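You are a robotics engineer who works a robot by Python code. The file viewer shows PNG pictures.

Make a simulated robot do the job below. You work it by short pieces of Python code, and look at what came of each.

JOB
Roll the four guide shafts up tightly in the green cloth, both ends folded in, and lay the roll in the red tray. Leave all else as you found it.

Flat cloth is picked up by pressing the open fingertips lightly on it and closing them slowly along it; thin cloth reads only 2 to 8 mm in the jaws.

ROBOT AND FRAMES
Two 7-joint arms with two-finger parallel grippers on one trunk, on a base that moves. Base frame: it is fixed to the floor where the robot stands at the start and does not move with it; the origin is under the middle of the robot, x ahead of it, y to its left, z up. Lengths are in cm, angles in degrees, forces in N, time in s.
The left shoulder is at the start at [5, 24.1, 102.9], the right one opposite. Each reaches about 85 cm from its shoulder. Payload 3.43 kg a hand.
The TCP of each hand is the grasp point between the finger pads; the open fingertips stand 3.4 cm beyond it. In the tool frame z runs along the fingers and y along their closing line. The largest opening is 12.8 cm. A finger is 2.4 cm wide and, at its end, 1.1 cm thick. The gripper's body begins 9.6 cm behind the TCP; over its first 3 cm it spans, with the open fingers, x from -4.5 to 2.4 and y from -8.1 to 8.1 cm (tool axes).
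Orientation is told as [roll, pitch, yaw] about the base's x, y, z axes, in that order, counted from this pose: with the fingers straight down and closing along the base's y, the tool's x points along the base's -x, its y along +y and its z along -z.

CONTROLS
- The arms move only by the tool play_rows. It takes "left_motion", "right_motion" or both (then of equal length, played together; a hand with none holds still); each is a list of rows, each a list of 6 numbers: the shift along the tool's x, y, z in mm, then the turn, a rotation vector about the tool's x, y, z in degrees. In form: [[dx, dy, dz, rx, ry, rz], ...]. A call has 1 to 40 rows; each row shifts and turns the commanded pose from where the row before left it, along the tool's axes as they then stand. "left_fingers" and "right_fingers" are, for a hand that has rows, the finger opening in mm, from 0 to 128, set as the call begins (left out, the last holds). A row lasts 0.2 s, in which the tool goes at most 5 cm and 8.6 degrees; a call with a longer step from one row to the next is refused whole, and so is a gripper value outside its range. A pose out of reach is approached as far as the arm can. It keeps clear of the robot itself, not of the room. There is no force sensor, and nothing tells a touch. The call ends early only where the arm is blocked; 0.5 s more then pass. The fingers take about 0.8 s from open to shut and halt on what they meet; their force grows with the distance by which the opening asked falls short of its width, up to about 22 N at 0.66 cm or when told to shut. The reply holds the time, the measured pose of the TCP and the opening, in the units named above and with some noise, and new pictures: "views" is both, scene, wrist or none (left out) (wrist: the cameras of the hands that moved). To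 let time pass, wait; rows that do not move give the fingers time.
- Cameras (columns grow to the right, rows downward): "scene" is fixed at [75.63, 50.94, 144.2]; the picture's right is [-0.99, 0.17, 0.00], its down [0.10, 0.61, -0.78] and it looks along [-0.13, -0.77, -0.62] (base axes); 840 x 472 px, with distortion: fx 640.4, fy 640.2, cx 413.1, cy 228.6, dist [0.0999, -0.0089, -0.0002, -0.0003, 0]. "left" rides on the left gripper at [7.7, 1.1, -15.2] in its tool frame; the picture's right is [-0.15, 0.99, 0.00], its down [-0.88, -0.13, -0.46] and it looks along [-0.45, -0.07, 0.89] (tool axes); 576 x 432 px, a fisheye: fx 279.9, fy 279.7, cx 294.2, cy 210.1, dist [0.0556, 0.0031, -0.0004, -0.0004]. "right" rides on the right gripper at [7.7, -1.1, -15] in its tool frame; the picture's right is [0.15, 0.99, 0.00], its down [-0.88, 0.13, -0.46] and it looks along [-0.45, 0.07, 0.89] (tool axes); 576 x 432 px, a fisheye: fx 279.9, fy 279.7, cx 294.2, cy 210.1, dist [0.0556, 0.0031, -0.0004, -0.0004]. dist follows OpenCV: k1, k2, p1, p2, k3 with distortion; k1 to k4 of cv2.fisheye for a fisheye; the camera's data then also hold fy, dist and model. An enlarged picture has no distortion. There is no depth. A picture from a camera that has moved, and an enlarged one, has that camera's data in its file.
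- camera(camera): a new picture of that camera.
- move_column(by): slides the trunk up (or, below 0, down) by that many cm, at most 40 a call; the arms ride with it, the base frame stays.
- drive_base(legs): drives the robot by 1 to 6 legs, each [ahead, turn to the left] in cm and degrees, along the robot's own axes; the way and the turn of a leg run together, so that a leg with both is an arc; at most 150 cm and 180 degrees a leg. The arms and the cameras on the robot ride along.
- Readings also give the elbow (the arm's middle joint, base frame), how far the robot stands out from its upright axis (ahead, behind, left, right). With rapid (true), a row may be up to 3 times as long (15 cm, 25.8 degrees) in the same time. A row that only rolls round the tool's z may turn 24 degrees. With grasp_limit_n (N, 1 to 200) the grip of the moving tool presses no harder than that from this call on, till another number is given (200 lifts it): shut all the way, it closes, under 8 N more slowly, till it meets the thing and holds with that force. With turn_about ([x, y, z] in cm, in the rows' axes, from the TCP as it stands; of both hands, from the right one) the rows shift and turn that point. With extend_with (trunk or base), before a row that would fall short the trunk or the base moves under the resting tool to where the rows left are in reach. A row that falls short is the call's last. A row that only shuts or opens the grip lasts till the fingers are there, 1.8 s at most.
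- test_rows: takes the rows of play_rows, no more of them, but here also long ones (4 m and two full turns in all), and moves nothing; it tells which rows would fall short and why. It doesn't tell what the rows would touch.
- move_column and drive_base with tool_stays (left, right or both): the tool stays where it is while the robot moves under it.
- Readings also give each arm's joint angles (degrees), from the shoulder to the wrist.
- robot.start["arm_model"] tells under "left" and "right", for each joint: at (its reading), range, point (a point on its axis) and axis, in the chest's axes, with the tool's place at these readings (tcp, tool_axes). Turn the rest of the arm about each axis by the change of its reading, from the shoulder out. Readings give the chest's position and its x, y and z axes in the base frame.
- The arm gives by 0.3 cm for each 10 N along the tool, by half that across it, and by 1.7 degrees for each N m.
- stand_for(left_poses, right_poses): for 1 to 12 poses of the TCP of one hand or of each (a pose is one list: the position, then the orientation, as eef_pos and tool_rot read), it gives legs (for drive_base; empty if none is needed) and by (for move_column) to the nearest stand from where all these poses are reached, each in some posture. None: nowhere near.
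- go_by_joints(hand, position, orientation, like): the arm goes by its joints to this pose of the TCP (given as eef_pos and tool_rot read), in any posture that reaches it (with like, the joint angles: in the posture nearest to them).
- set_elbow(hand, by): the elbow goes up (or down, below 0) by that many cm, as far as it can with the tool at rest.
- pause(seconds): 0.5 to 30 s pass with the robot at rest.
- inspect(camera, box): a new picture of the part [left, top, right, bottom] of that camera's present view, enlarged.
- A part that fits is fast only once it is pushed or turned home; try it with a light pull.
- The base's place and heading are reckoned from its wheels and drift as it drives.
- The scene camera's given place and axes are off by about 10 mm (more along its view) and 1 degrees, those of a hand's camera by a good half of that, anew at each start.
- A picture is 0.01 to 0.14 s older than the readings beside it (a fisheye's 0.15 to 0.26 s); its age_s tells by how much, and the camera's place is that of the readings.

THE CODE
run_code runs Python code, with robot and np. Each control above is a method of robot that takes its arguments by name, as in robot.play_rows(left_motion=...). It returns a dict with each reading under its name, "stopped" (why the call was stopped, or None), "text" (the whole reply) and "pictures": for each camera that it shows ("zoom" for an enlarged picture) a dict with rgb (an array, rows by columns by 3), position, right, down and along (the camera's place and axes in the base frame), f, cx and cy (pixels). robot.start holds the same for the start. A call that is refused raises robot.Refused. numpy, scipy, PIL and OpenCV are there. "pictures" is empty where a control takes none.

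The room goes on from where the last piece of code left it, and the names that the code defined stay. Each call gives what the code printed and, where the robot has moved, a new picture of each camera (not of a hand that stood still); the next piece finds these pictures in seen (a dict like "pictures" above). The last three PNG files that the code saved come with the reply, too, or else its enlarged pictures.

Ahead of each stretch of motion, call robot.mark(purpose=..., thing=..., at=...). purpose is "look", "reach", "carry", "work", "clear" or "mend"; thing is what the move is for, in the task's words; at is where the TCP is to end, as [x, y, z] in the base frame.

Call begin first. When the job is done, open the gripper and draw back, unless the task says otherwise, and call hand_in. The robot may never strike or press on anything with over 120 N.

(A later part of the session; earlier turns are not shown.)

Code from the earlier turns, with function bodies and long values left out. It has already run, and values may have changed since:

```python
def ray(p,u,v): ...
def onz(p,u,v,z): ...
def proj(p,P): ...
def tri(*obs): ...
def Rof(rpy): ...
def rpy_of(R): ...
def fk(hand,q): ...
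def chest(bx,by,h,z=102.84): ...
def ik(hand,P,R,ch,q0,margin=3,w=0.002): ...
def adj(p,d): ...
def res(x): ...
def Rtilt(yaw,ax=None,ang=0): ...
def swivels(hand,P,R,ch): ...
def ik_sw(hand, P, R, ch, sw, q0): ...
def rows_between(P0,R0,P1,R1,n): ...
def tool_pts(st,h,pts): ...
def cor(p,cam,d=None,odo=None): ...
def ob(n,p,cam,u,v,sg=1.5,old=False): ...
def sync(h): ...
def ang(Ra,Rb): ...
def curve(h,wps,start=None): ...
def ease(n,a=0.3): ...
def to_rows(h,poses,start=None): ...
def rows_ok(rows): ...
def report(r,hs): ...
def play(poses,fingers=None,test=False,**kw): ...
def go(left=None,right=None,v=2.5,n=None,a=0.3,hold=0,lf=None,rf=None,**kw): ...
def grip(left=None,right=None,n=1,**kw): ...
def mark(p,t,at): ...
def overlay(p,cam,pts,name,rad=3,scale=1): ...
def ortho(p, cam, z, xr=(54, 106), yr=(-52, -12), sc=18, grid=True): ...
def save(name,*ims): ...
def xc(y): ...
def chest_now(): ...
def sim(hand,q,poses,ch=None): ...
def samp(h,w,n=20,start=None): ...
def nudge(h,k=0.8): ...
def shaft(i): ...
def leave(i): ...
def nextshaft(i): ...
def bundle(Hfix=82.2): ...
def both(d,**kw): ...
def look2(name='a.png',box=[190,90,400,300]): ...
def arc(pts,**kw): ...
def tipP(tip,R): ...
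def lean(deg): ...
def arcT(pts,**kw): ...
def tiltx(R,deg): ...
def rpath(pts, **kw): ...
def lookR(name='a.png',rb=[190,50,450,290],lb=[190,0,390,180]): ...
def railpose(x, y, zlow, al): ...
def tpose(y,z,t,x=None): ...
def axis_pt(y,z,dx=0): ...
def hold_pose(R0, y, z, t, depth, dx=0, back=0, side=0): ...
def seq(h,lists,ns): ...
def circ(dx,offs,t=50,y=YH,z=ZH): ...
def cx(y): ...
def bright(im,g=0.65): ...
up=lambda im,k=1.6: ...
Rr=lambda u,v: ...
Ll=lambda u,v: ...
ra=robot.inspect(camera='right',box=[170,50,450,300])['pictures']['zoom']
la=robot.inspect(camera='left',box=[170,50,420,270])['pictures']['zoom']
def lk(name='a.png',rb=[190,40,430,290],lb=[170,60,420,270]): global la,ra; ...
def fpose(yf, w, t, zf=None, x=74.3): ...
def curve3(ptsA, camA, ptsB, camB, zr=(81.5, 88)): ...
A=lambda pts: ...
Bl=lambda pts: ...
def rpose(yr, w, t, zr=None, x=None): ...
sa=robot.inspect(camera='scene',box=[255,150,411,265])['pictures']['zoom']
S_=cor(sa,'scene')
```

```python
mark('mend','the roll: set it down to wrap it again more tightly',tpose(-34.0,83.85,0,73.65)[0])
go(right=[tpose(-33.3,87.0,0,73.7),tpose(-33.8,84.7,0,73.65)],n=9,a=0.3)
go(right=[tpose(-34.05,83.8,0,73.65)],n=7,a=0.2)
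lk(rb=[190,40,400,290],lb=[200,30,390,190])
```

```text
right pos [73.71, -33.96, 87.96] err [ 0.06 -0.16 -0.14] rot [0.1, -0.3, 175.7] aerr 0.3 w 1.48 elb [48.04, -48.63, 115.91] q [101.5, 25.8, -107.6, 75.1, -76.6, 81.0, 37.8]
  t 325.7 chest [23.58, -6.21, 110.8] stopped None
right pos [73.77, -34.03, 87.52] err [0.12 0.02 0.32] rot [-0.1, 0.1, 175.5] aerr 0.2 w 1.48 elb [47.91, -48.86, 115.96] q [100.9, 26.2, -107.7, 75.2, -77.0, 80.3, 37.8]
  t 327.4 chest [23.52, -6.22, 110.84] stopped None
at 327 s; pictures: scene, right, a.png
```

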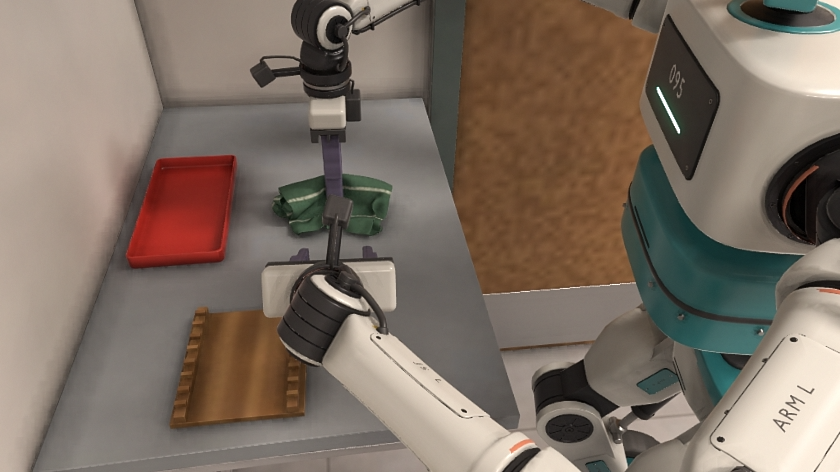

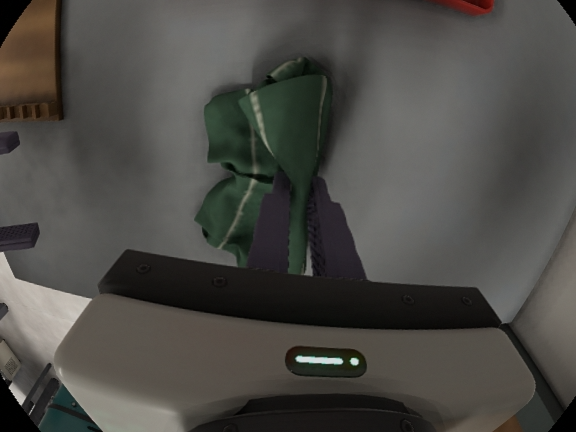

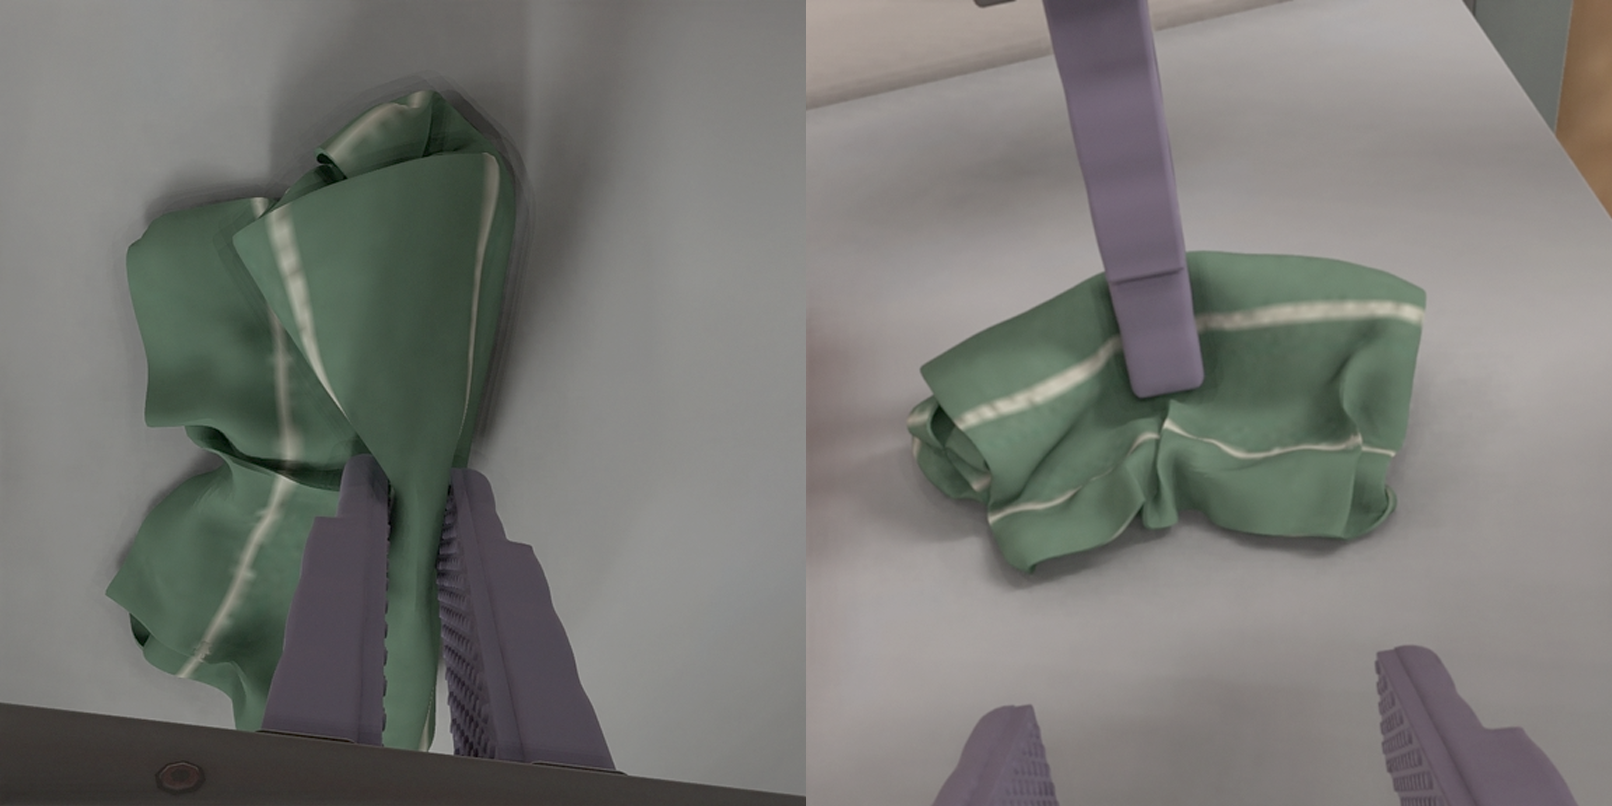

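```python
grip(right=3.2,grasp_limit_n=200)
mark('reach','green cloth: the free end',tpose(-28.5,88,0,74.0)[0])
go(right=[tpose(-33.8,87.6,0,73.7),tpose(-31.5,89.0,0,73.9),tpose(-28.5,88.3,0,74.1)],v=1.8)
lk(rb=[190,70,420,290],lb=[200,30,390,190])
save('c.png',ortho(ra,'right',82.8,xr=(64,86),yr=(-40,-22),sc=36),ortho(la,'left',82.8,xr=(64,86),yr=(-40,-22),sc=36))
```

```text
right pos [73.62, -34.15, 87.13] err [-0.03 -0.1  -0.07] rot [-0.1, 0.0, 175.5] aerr 0.2 w 3.24 elb [47.89, -48.82, 115.43] q [100.6, 26.4, -107.9, 75.6, -77.4, 79.8, 38.0]
  t 328.2 chest [23.56, -6.25, 110.83] stopped None
right pos [74.06, -28.72, 91.67] err [-0.04 -0.22 -0.03] rot [0.0, 0.1, 175.5] aerr 0.2 w 3.24 elb [49.4, -45.54, 118.07] q [104.9, 19.5, -106.1, 73.7, -73.4, 83.6, 42.7]
  t 330.1 chest [23.68, -6.28, 110.92] stopped None
at 330 s; pictures: scene, right, a.png, c.png
```

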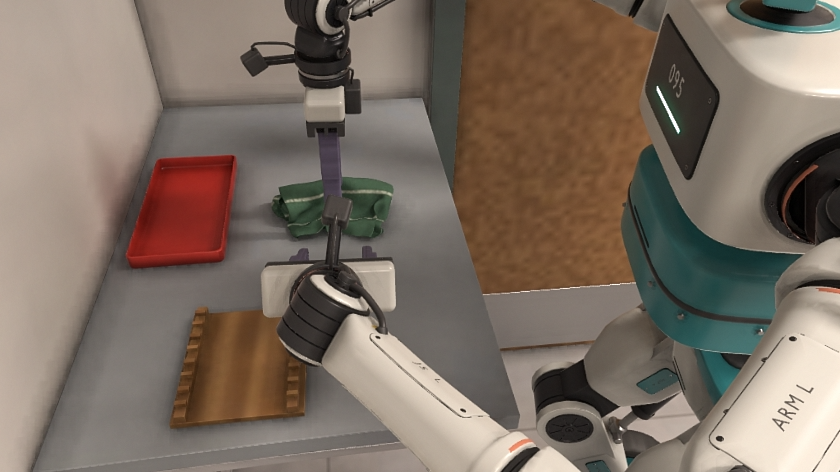

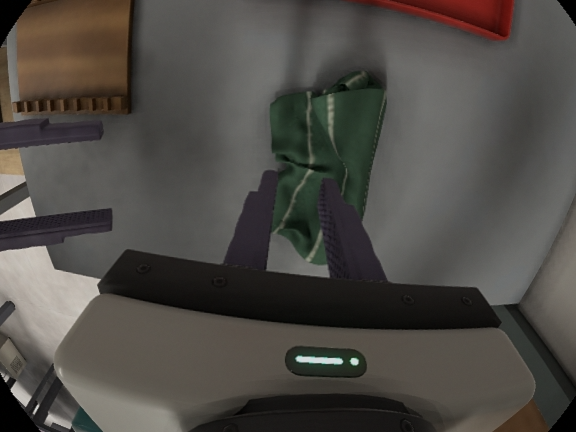

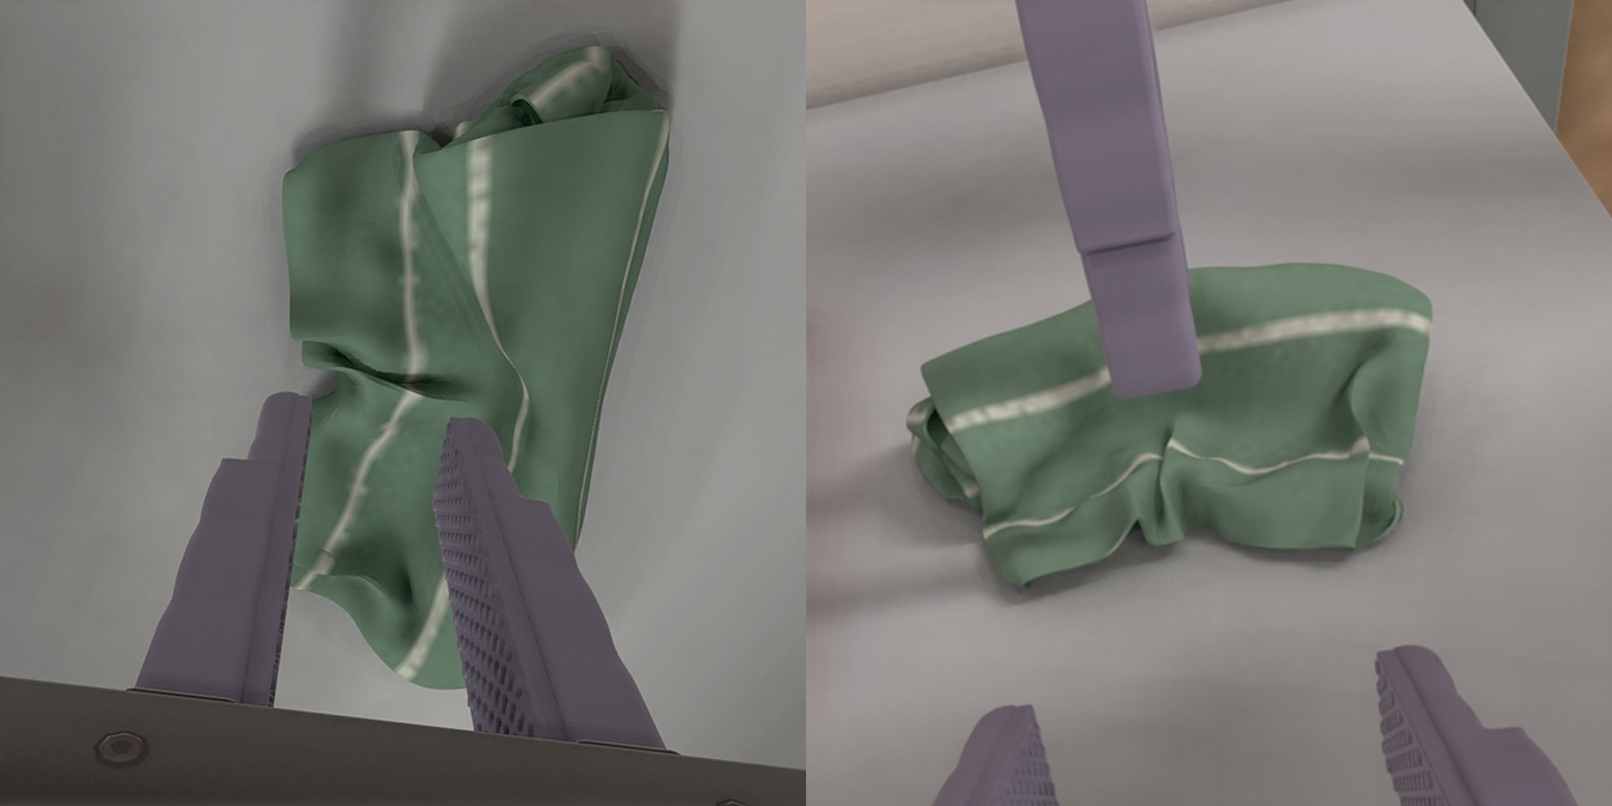

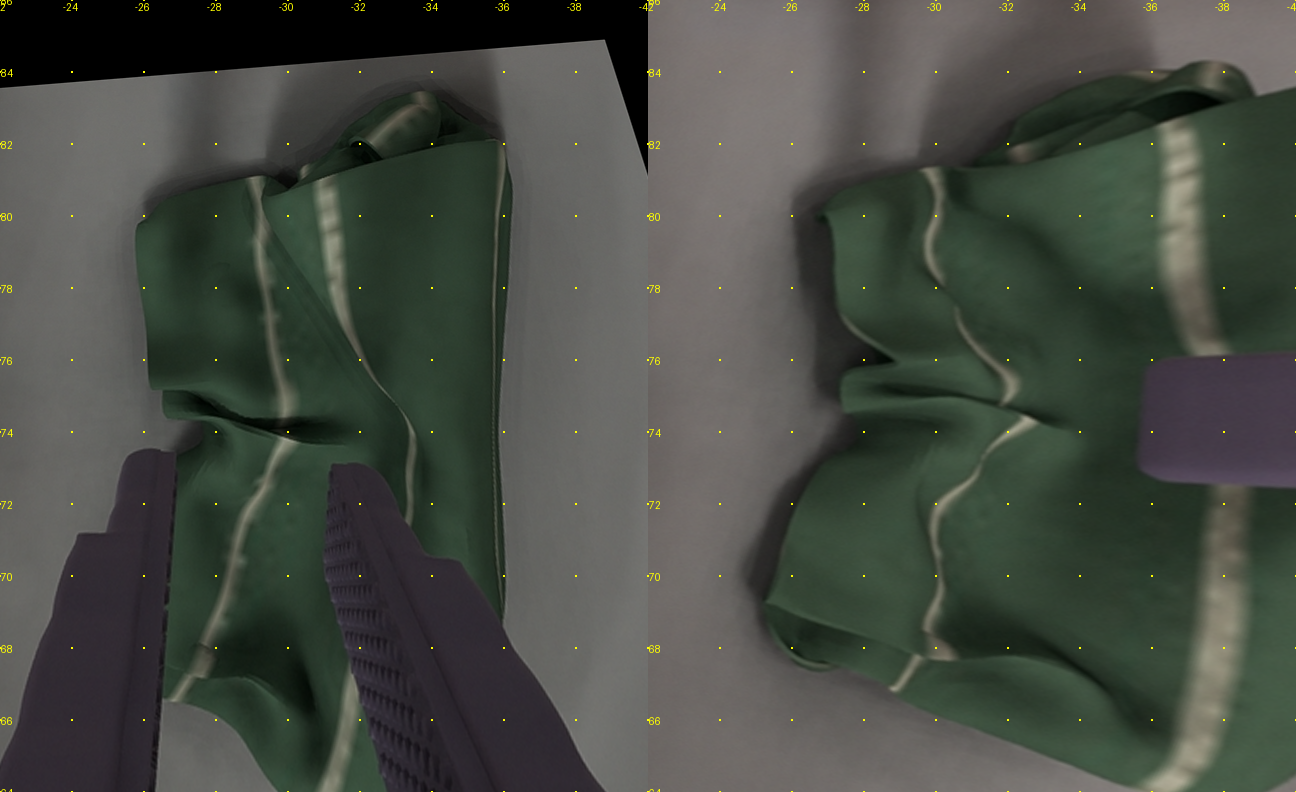

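```python
mark('reach','green cloth: the free end',tpose(-27.9,82.12,-2,74.2)[0])
go(right=[tpose(-27.9,84.5,-2,74.2),tpose(-27.9,82.12,-2,74.2)],n=8,a=0.4,rf=3.5)
grip(right=2.4); grip(right=1.3); grip(right=0)
lk(rb=[190,60,420,290],lb=[200,30,390,190])
```

```text
right pos [74.3, -27.73, 85.55] err [0.09 0.05 0.03] rot [2.1, 0.1, 175.5] aerr 0.2 w 3.42 elb [50.62, -44.38, 115.12] q [99.4, 16.7, -109.1, 73.0, -77.8, 78.7, 45.0]
  t 332.1 chest [23.68, -6.28, 110.92] stopped None
right pos [74.28, -27.74, 85.55] err [0.07 0.04 0.03] rot [2.3, 0.1, 175.7] aerr 0.3 w 2.46 elb [50.62, -44.38, 115.12] q [99.4, 16.7, -109.2, 73.0, -77.9, 78.7, 45.1]
  t 337.6 chest [23.67, -6.28, 110.92] stopped None
right pos [74.19, -27.86, 85.43] err [-0.02 -0.08 -0.09] rot [1.9, 0.2, 175.5] aerr 0.3 w 1.58 elb [50.55, -44.7, 115.32] q [99.5, 17.0, -109.1, 73.4, -77.9, 78.5, 45.2]
  t 339.4 chest [23.67, -6.27, 110.92] stopped None
right pos [74.17, -27.9, 85.47] err [-0.04 -0.12 -0.05] rot [2.1, 0.3, 175.5] aerr 0.4 w 0.61 elb [50.55, -44.44, 115.13] q [99.5, 17.0, -109.1, 73.6, -78.0, 78.5, 45.4]
  t 344.6 chest [23.66, -6.28, 110.92] stopped None
at 345 s; pictures: scene, right, a.png
```

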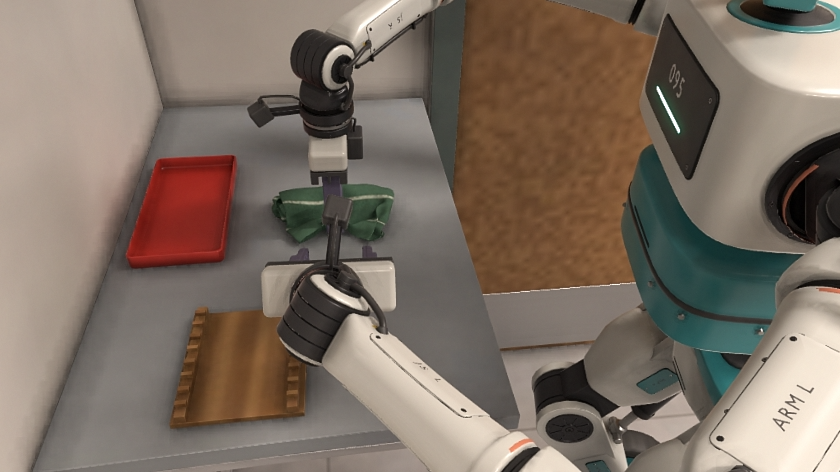

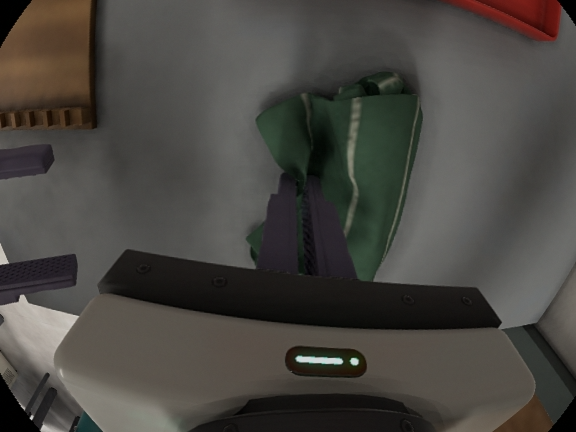

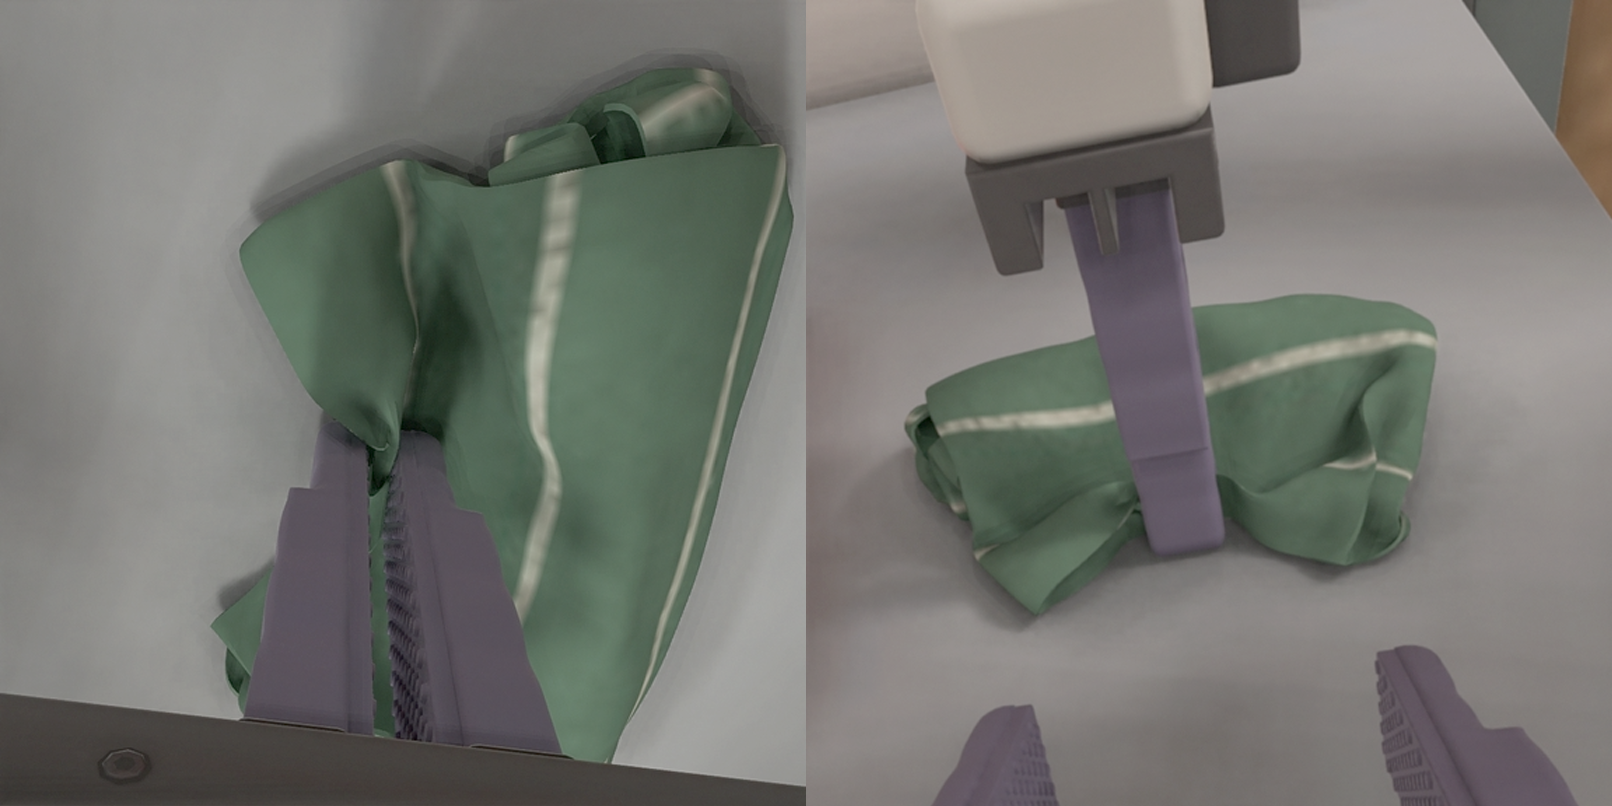

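```python
mark('mend','green cloth: peel the outer layer off the roll',tpose(-33.8,94.2,8,73.7)[0])
go(right=[tpose(-27.6,86.5,-2,74.2),tpose(-29.5,91.3,2,74.0),tpose(-33.8,94.2,8,73.7)],v=1.8,a=0.25)
lk(rb=[190,90,400,290],lb=[190,0,400,190])
sa=robot.inspect(camera='scene',box=[255,120,411,250])['pictures']['zoom']; save('b.png',bright(sa['rgb']))
```

```text
right pos [73.6, -34.39, 97.4] err [-0.06 -0.12 -0.17] rot [-7.9, 0.0, 175.6] aerr 0.1 w 0.36 elb [45.94, -50.02, 118.68] q [107.1, 29.7, -100.4, 72.0, -68.7, 88.6, 32.8]
  t 347.3 chest [23.68, -6.28, 110.92] stopped None
at 348 s; pictures: scene, right, a.png, b.png
```

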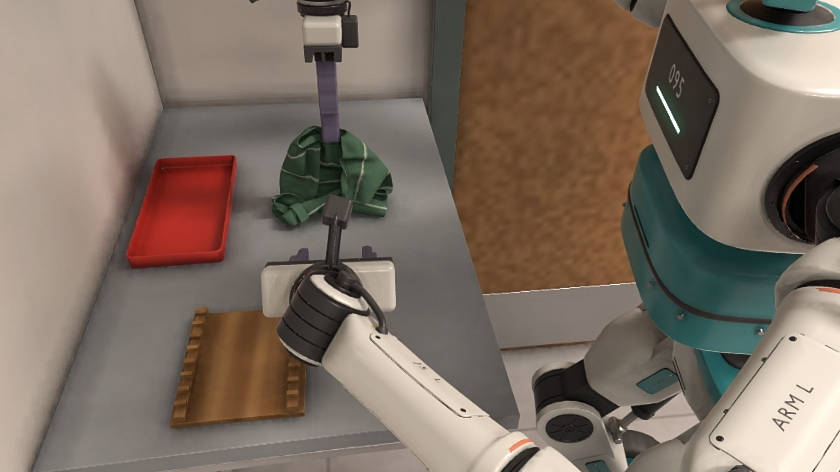

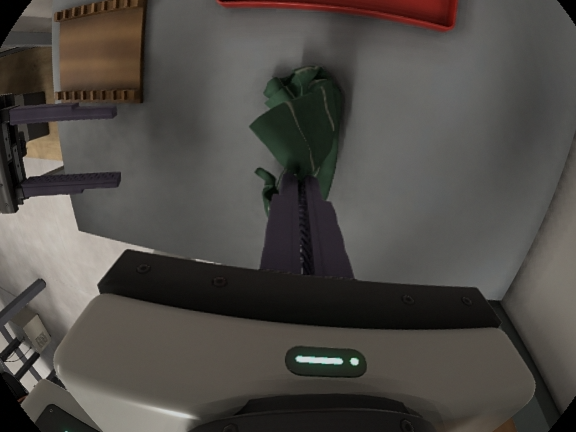

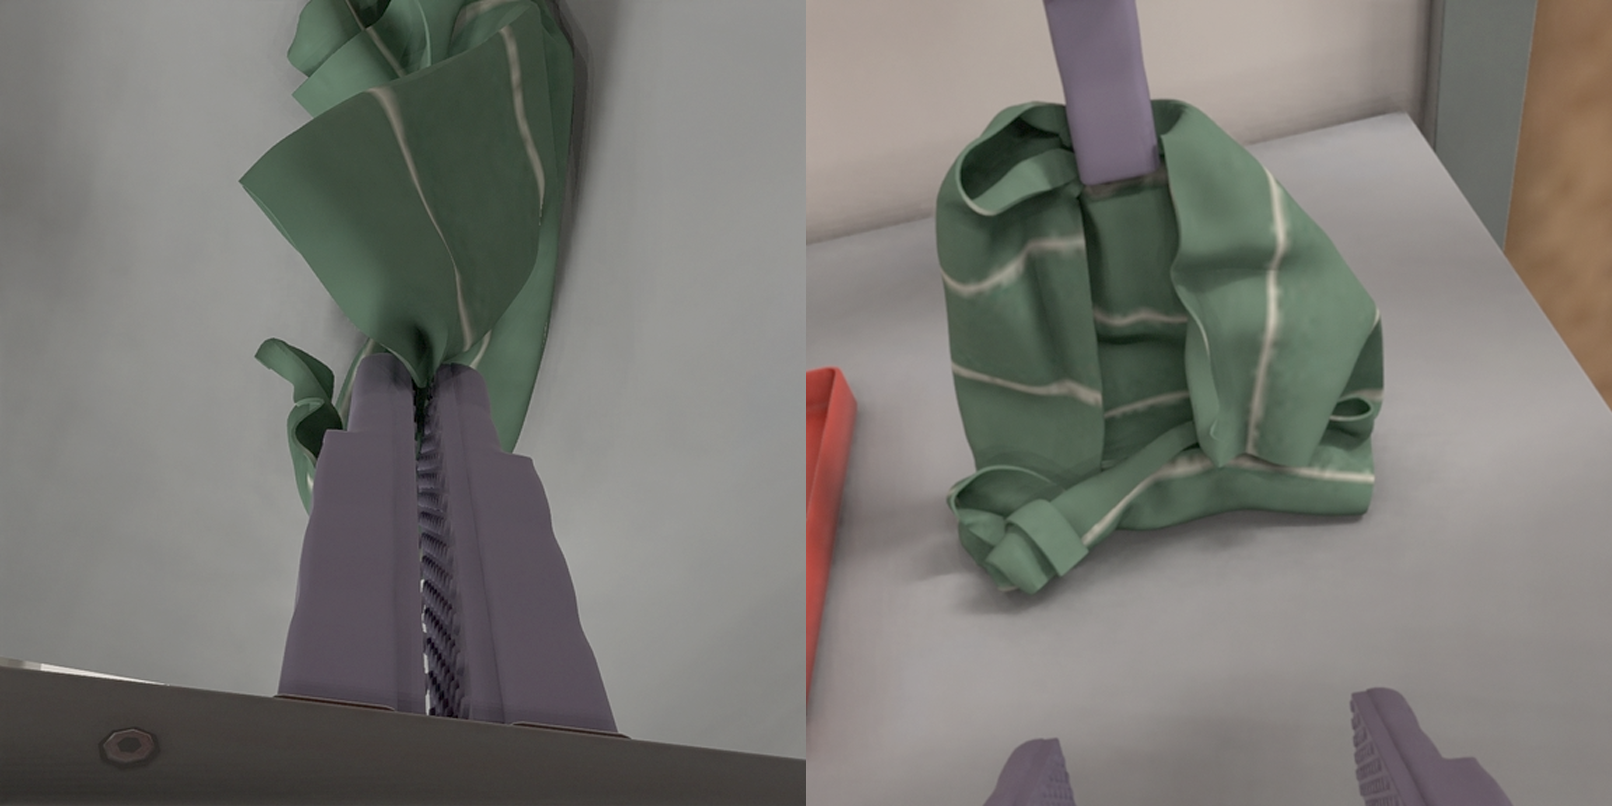

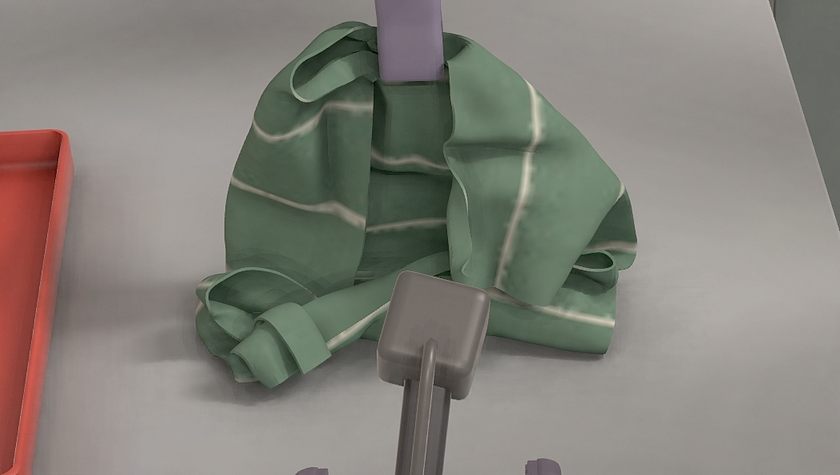

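```python
lz=robot.inspect(camera='left',box=[215,85,355,160])['pictures']['zoom']
sz=robot.inspect(camera='scene',box=[265,178,400,232])['pictures']['zoom']
rz=robot.inspect(camera='right',box=[235,55,355,145])['pictures']['zoom']
save('a.png',up(bright(lz['rgb']),2.2)); save('b.png',up(bright(sz['rgb']),1.7)); save('c.png',up(bright(rz['rgb']),1.7))
print(lz['rgb'].shape,sz['rgb'].shape,rz['rgb'].shape)
```

```text
(576, 576, 3) (475, 840, 3) (576, 576, 3)
at 348 s; pictures: a.png, b.png, c.png
```

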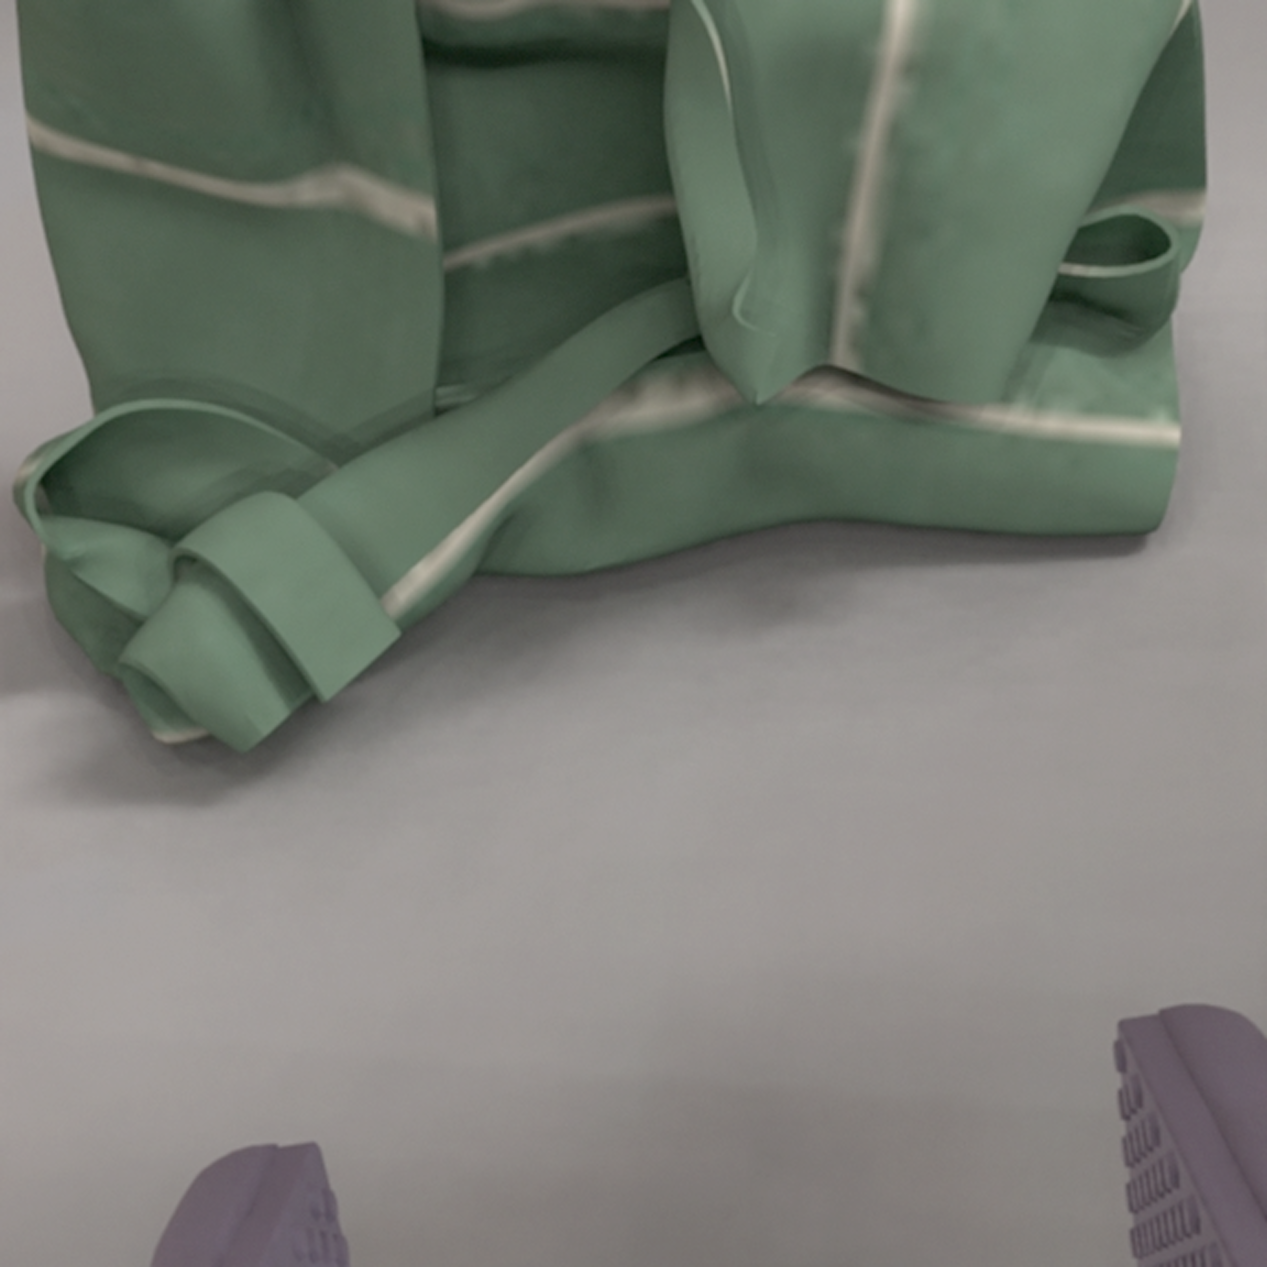

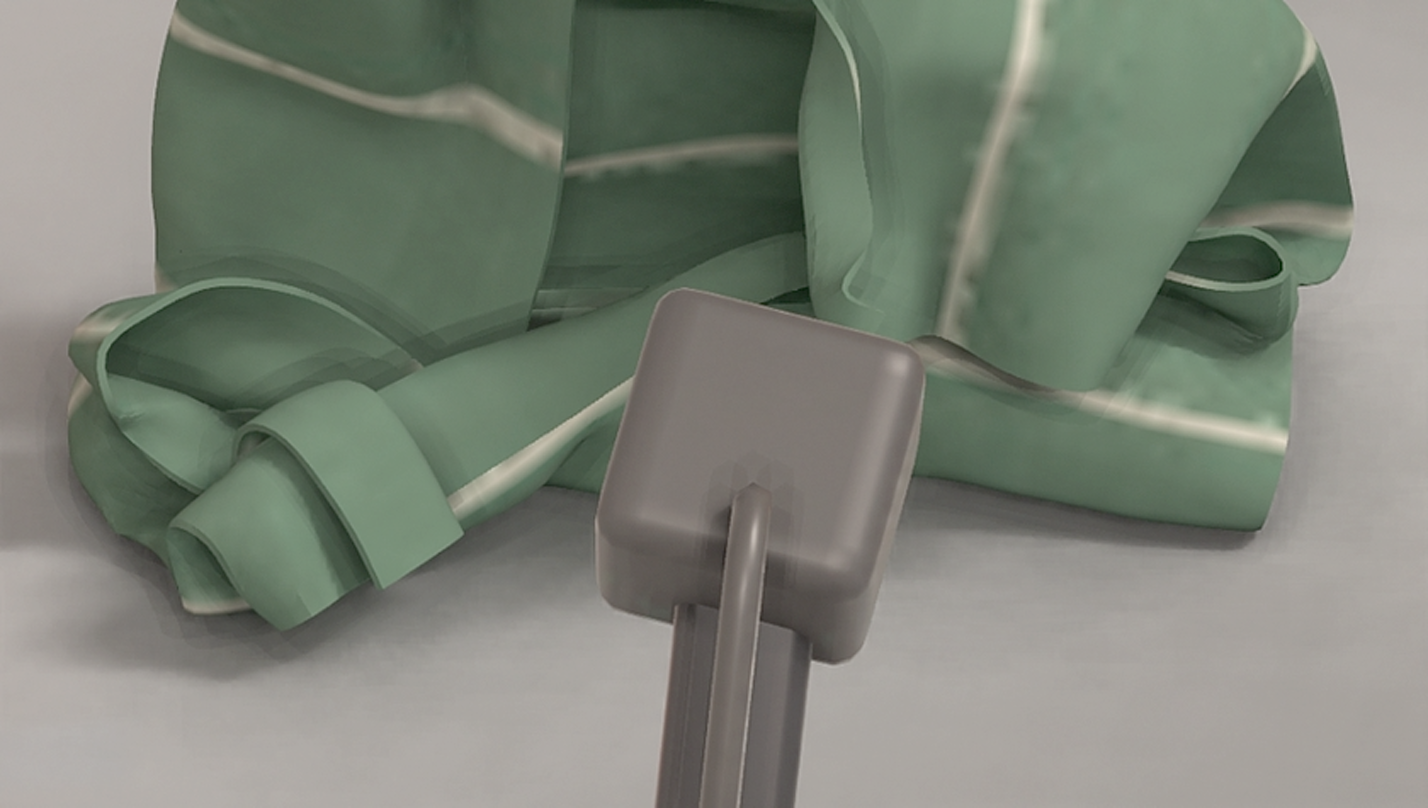

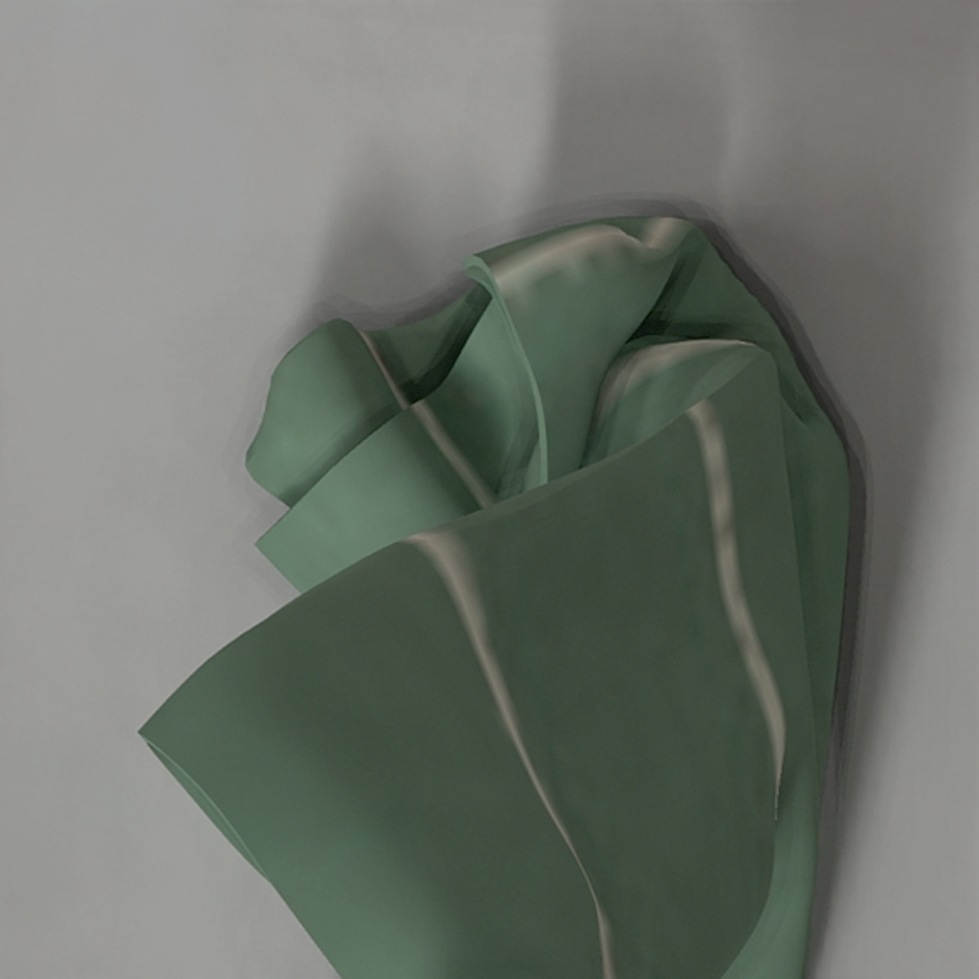

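```python
Lz=cor(lz,'left'); Sz=cor(sz,'scene'); Rz=cor(rz,'right')
l_=lambda u,v:(Lz,u/2.2,v/2.2); s_=lambda u,v:(Sz,u/1.7,v/1.7); r_=lambda u,v:(Rz,u/1.7,v/1.7)
for uv in [(1155,532),(1000,530),(830,520),(700,548),(560,575),(480,572),(165,742),(50,590)]: print('rear bottom',onz(*l_(*uv),82.4))
for uv in [(845,470),(840,650),(815,850)]: print('front',onz(*r_(*uv),82.8))
print('strap corner',tri(l_(325,698),r_(257,545)),tri(l_(325,698),s_(383,588),r_(257,545)))
print('curl corner',tri(l_(247,750),s_(285,630),r_(247,462)))
print('s1 far end',tri(l_(165,738),s_(188,607),r_(362,332)))
print('Z top',tri(l_(25,470),s_(90,322),r_(495,275)))
print('s2 far',tri(s_(75,400),r_(665,222)))
print('B far corner',tri(r_(140,733),(cor(la,'left'),(975-806)/1.4,212/1.4)))
print('s1 near end',tri(l_(1178,434),s_(1285,442)))
print('B near corner',tri(l_(758,402),s_(870,385)),'hem',tri(l_(990,402),s_(1090,388)))
print('A near corner',tri(l_(1175,245),s_(1285,262)))
print('s3 near',tri(l_(1203,205),s_(1352,220)))
for z in (83.5,84,84.5,85): print(z,onz(*l_(1178,434),z),onz(*l_(700,390),z),onz(*l_(460,395),z))
```

```text
rear bottom [ 66.72 -30.44  82.4 ]
rear bottom [ 68.9  -31.28  82.4 ]
rear bottom [ 71.35 -32.42  82.4 ]
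rear bottom [ 73.42 -32.44  82.4 ]
rear bottom [ 75.65 -32.54  82.4 ]
rear bottom [ 76.89 -33.06  82.4 ]
rear bottom [ 82.07 -30.65  82.4 ]
rear bottom [ 83.97 -35.08  82.4 ]
front [ 80.52 -36.88  82.8 ]
front [ 78.19 -37.17  82.8 ]
front [ 75.37 -37.24  82.8 ]
strap corner (array([ 79.06, -28.92,  83.91]), [0.14, 0.14]) (array([ 79.05, -28.81,  83.5 ]), [0.4, 0.39, 0.17])
curl corner (array([ 80.29, -28.53,  83.13]), [0.43, 0.44, 0.37])
s1 far end (array([ 81.81, -29.99,  82.51]), [0.39, 0.39, 0.13])
Z top (array([ 82.68, -32.19,  85.92]), [0.34, 0.38, 0.27])
s2 far (array([ 83.33, -34.06,  82.81]), [0.02, 0.02])
B far corner (array([ 78.24, -30.59,  95.52]), [0.02, 0.02])
s1 near end (array([ 66.16, -30.86,  83.26]), [0.34, 0.34])
B near corner (array([ 73.17, -15.  ,  96.06]), [0.18, 0.18]) hem (array([ 69.35, -27.98,  86.52]), [0.3, 0.3])
A near corner (array([ 66.25, -30.66,  86.46]), [0.26, 0.26])
s3 near (array([ 64.84, -34.21,  84.69]), [0.34, 0.34])
83.5 [ 66.21 -31.1   83.5 ] [ 72.91 -34.82  83.5 ] [ 76.69 -36.14  83.5 ]
84 [ 66.4  -30.41  84.  ] [ 72.94 -34.05  84.  ] [ 76.63 -35.33  84.  ]
84.5 [ 66.58 -29.72  84.5 ] [ 72.97 -33.27  84.5 ] [ 76.58 -34.53  84.5 ]
85 [ 66.77 -29.03  85.  ] [ 73.   -32.49  85.  ] [ 76.52 -33.72  85.  ]
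at 348 s; pictures: none, as the robot has not moved
```

```python
wp=[railpose(76.3,-20,85.5,30),railpose(77.0,-25.5,82.6,29),railpose(77.0,-27.5,82.4,29),railpose(77.0,-29.6,82.5,29)]
mark('work','green cloth: stroke the start flap forward over the shafts',wp[-1][0])
go(left=wp,v=1.8,a=0.3,lf=5.4)
def lk2():
    global la,ra,sa
    ra=robot.inspect(camera='right',box=[215,50,365,230])['pictures']['zoom']; la=robot.inspect(camera='left',box=[185,60,425,260])['pictures']['zoom']
    sa=robot.inspect(camera='scene',box=[260,150,406,245])['pictures']['zoom']
    save('a.png',up(bright(ra['rgb']),1.4),up(bright(la['rgb']),1.4)); save('b.png',bright(sa['rgb']))
lk2()
```

```text
left pos [77.3, -27.22, 85.22] err [ 0.12 -0.01  0.02] rot [0.4, 61.2, 85.9] aerr 0.3 w 5.41 elb [62.79, 18.7, 100.14] q [67.7, 20.4, -79.6, 69.7, -61.3, 39.3, -59.1]
  t 351.2 chest [23.69, -6.28, 110.92] stopped None
at 351 s; pictures: scene, left, a.png, b.png
```

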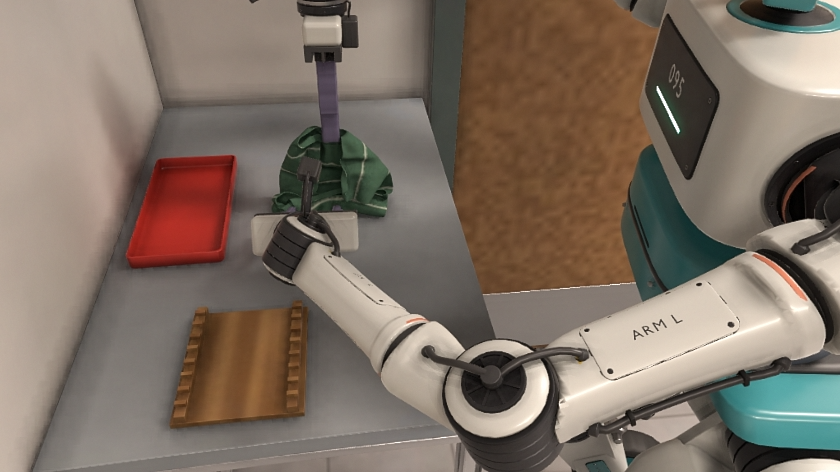

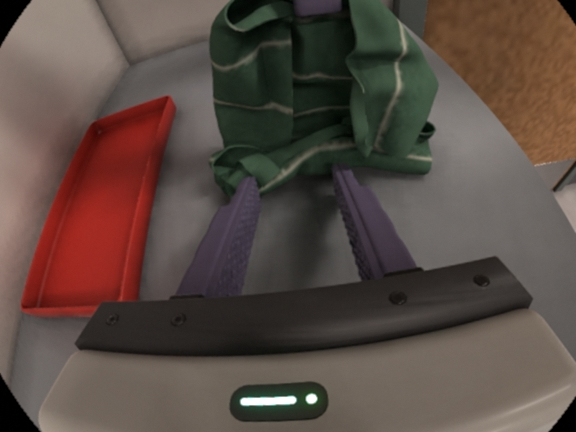

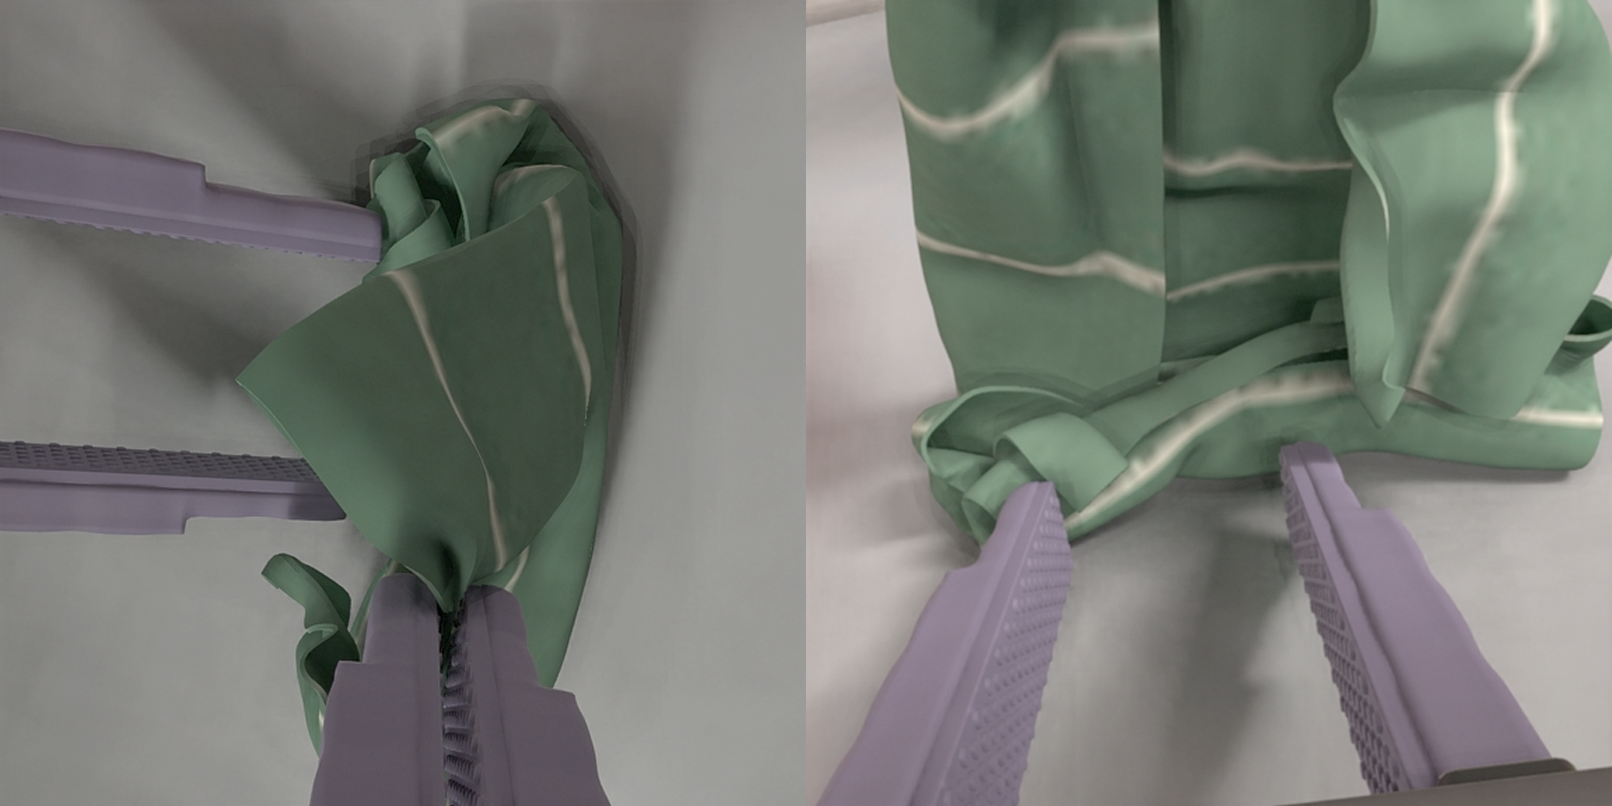

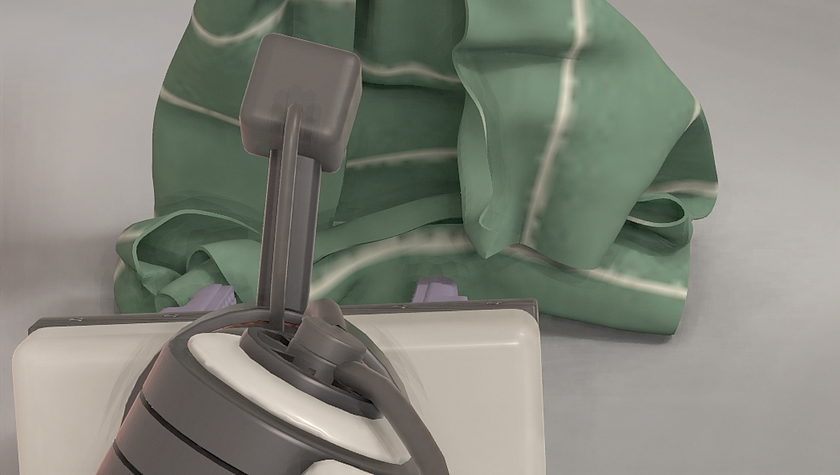

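```python
wp=[railpose(77.0,-30.8,82.7,29),railpose(77.0,-31.5,83.7,29),railpose(77.0,-32.3,84.8,28),railpose(77.0,-33.5,85.15,27),railpose(77.0,-35.0,85.1,27)]
go(left=wp,v=0.9,a=0.2)
lk2()
```

```text
left pos [77.22, -32.61, 87.76] err [ 0.03 -0.09  0.05] rot [0.0, 63.4, 85.6] aerr 0.4 w 5.41 elb [63.08, 14.02, 100.8] q [69.9, 11.9, -78.6, 62.3, -61.2, 39.0, -58.2]
  t 353.4 chest [23.69, -6.28, 110.92] stopped None
at 355 s; pictures: scene, left, a.png, b.png
```

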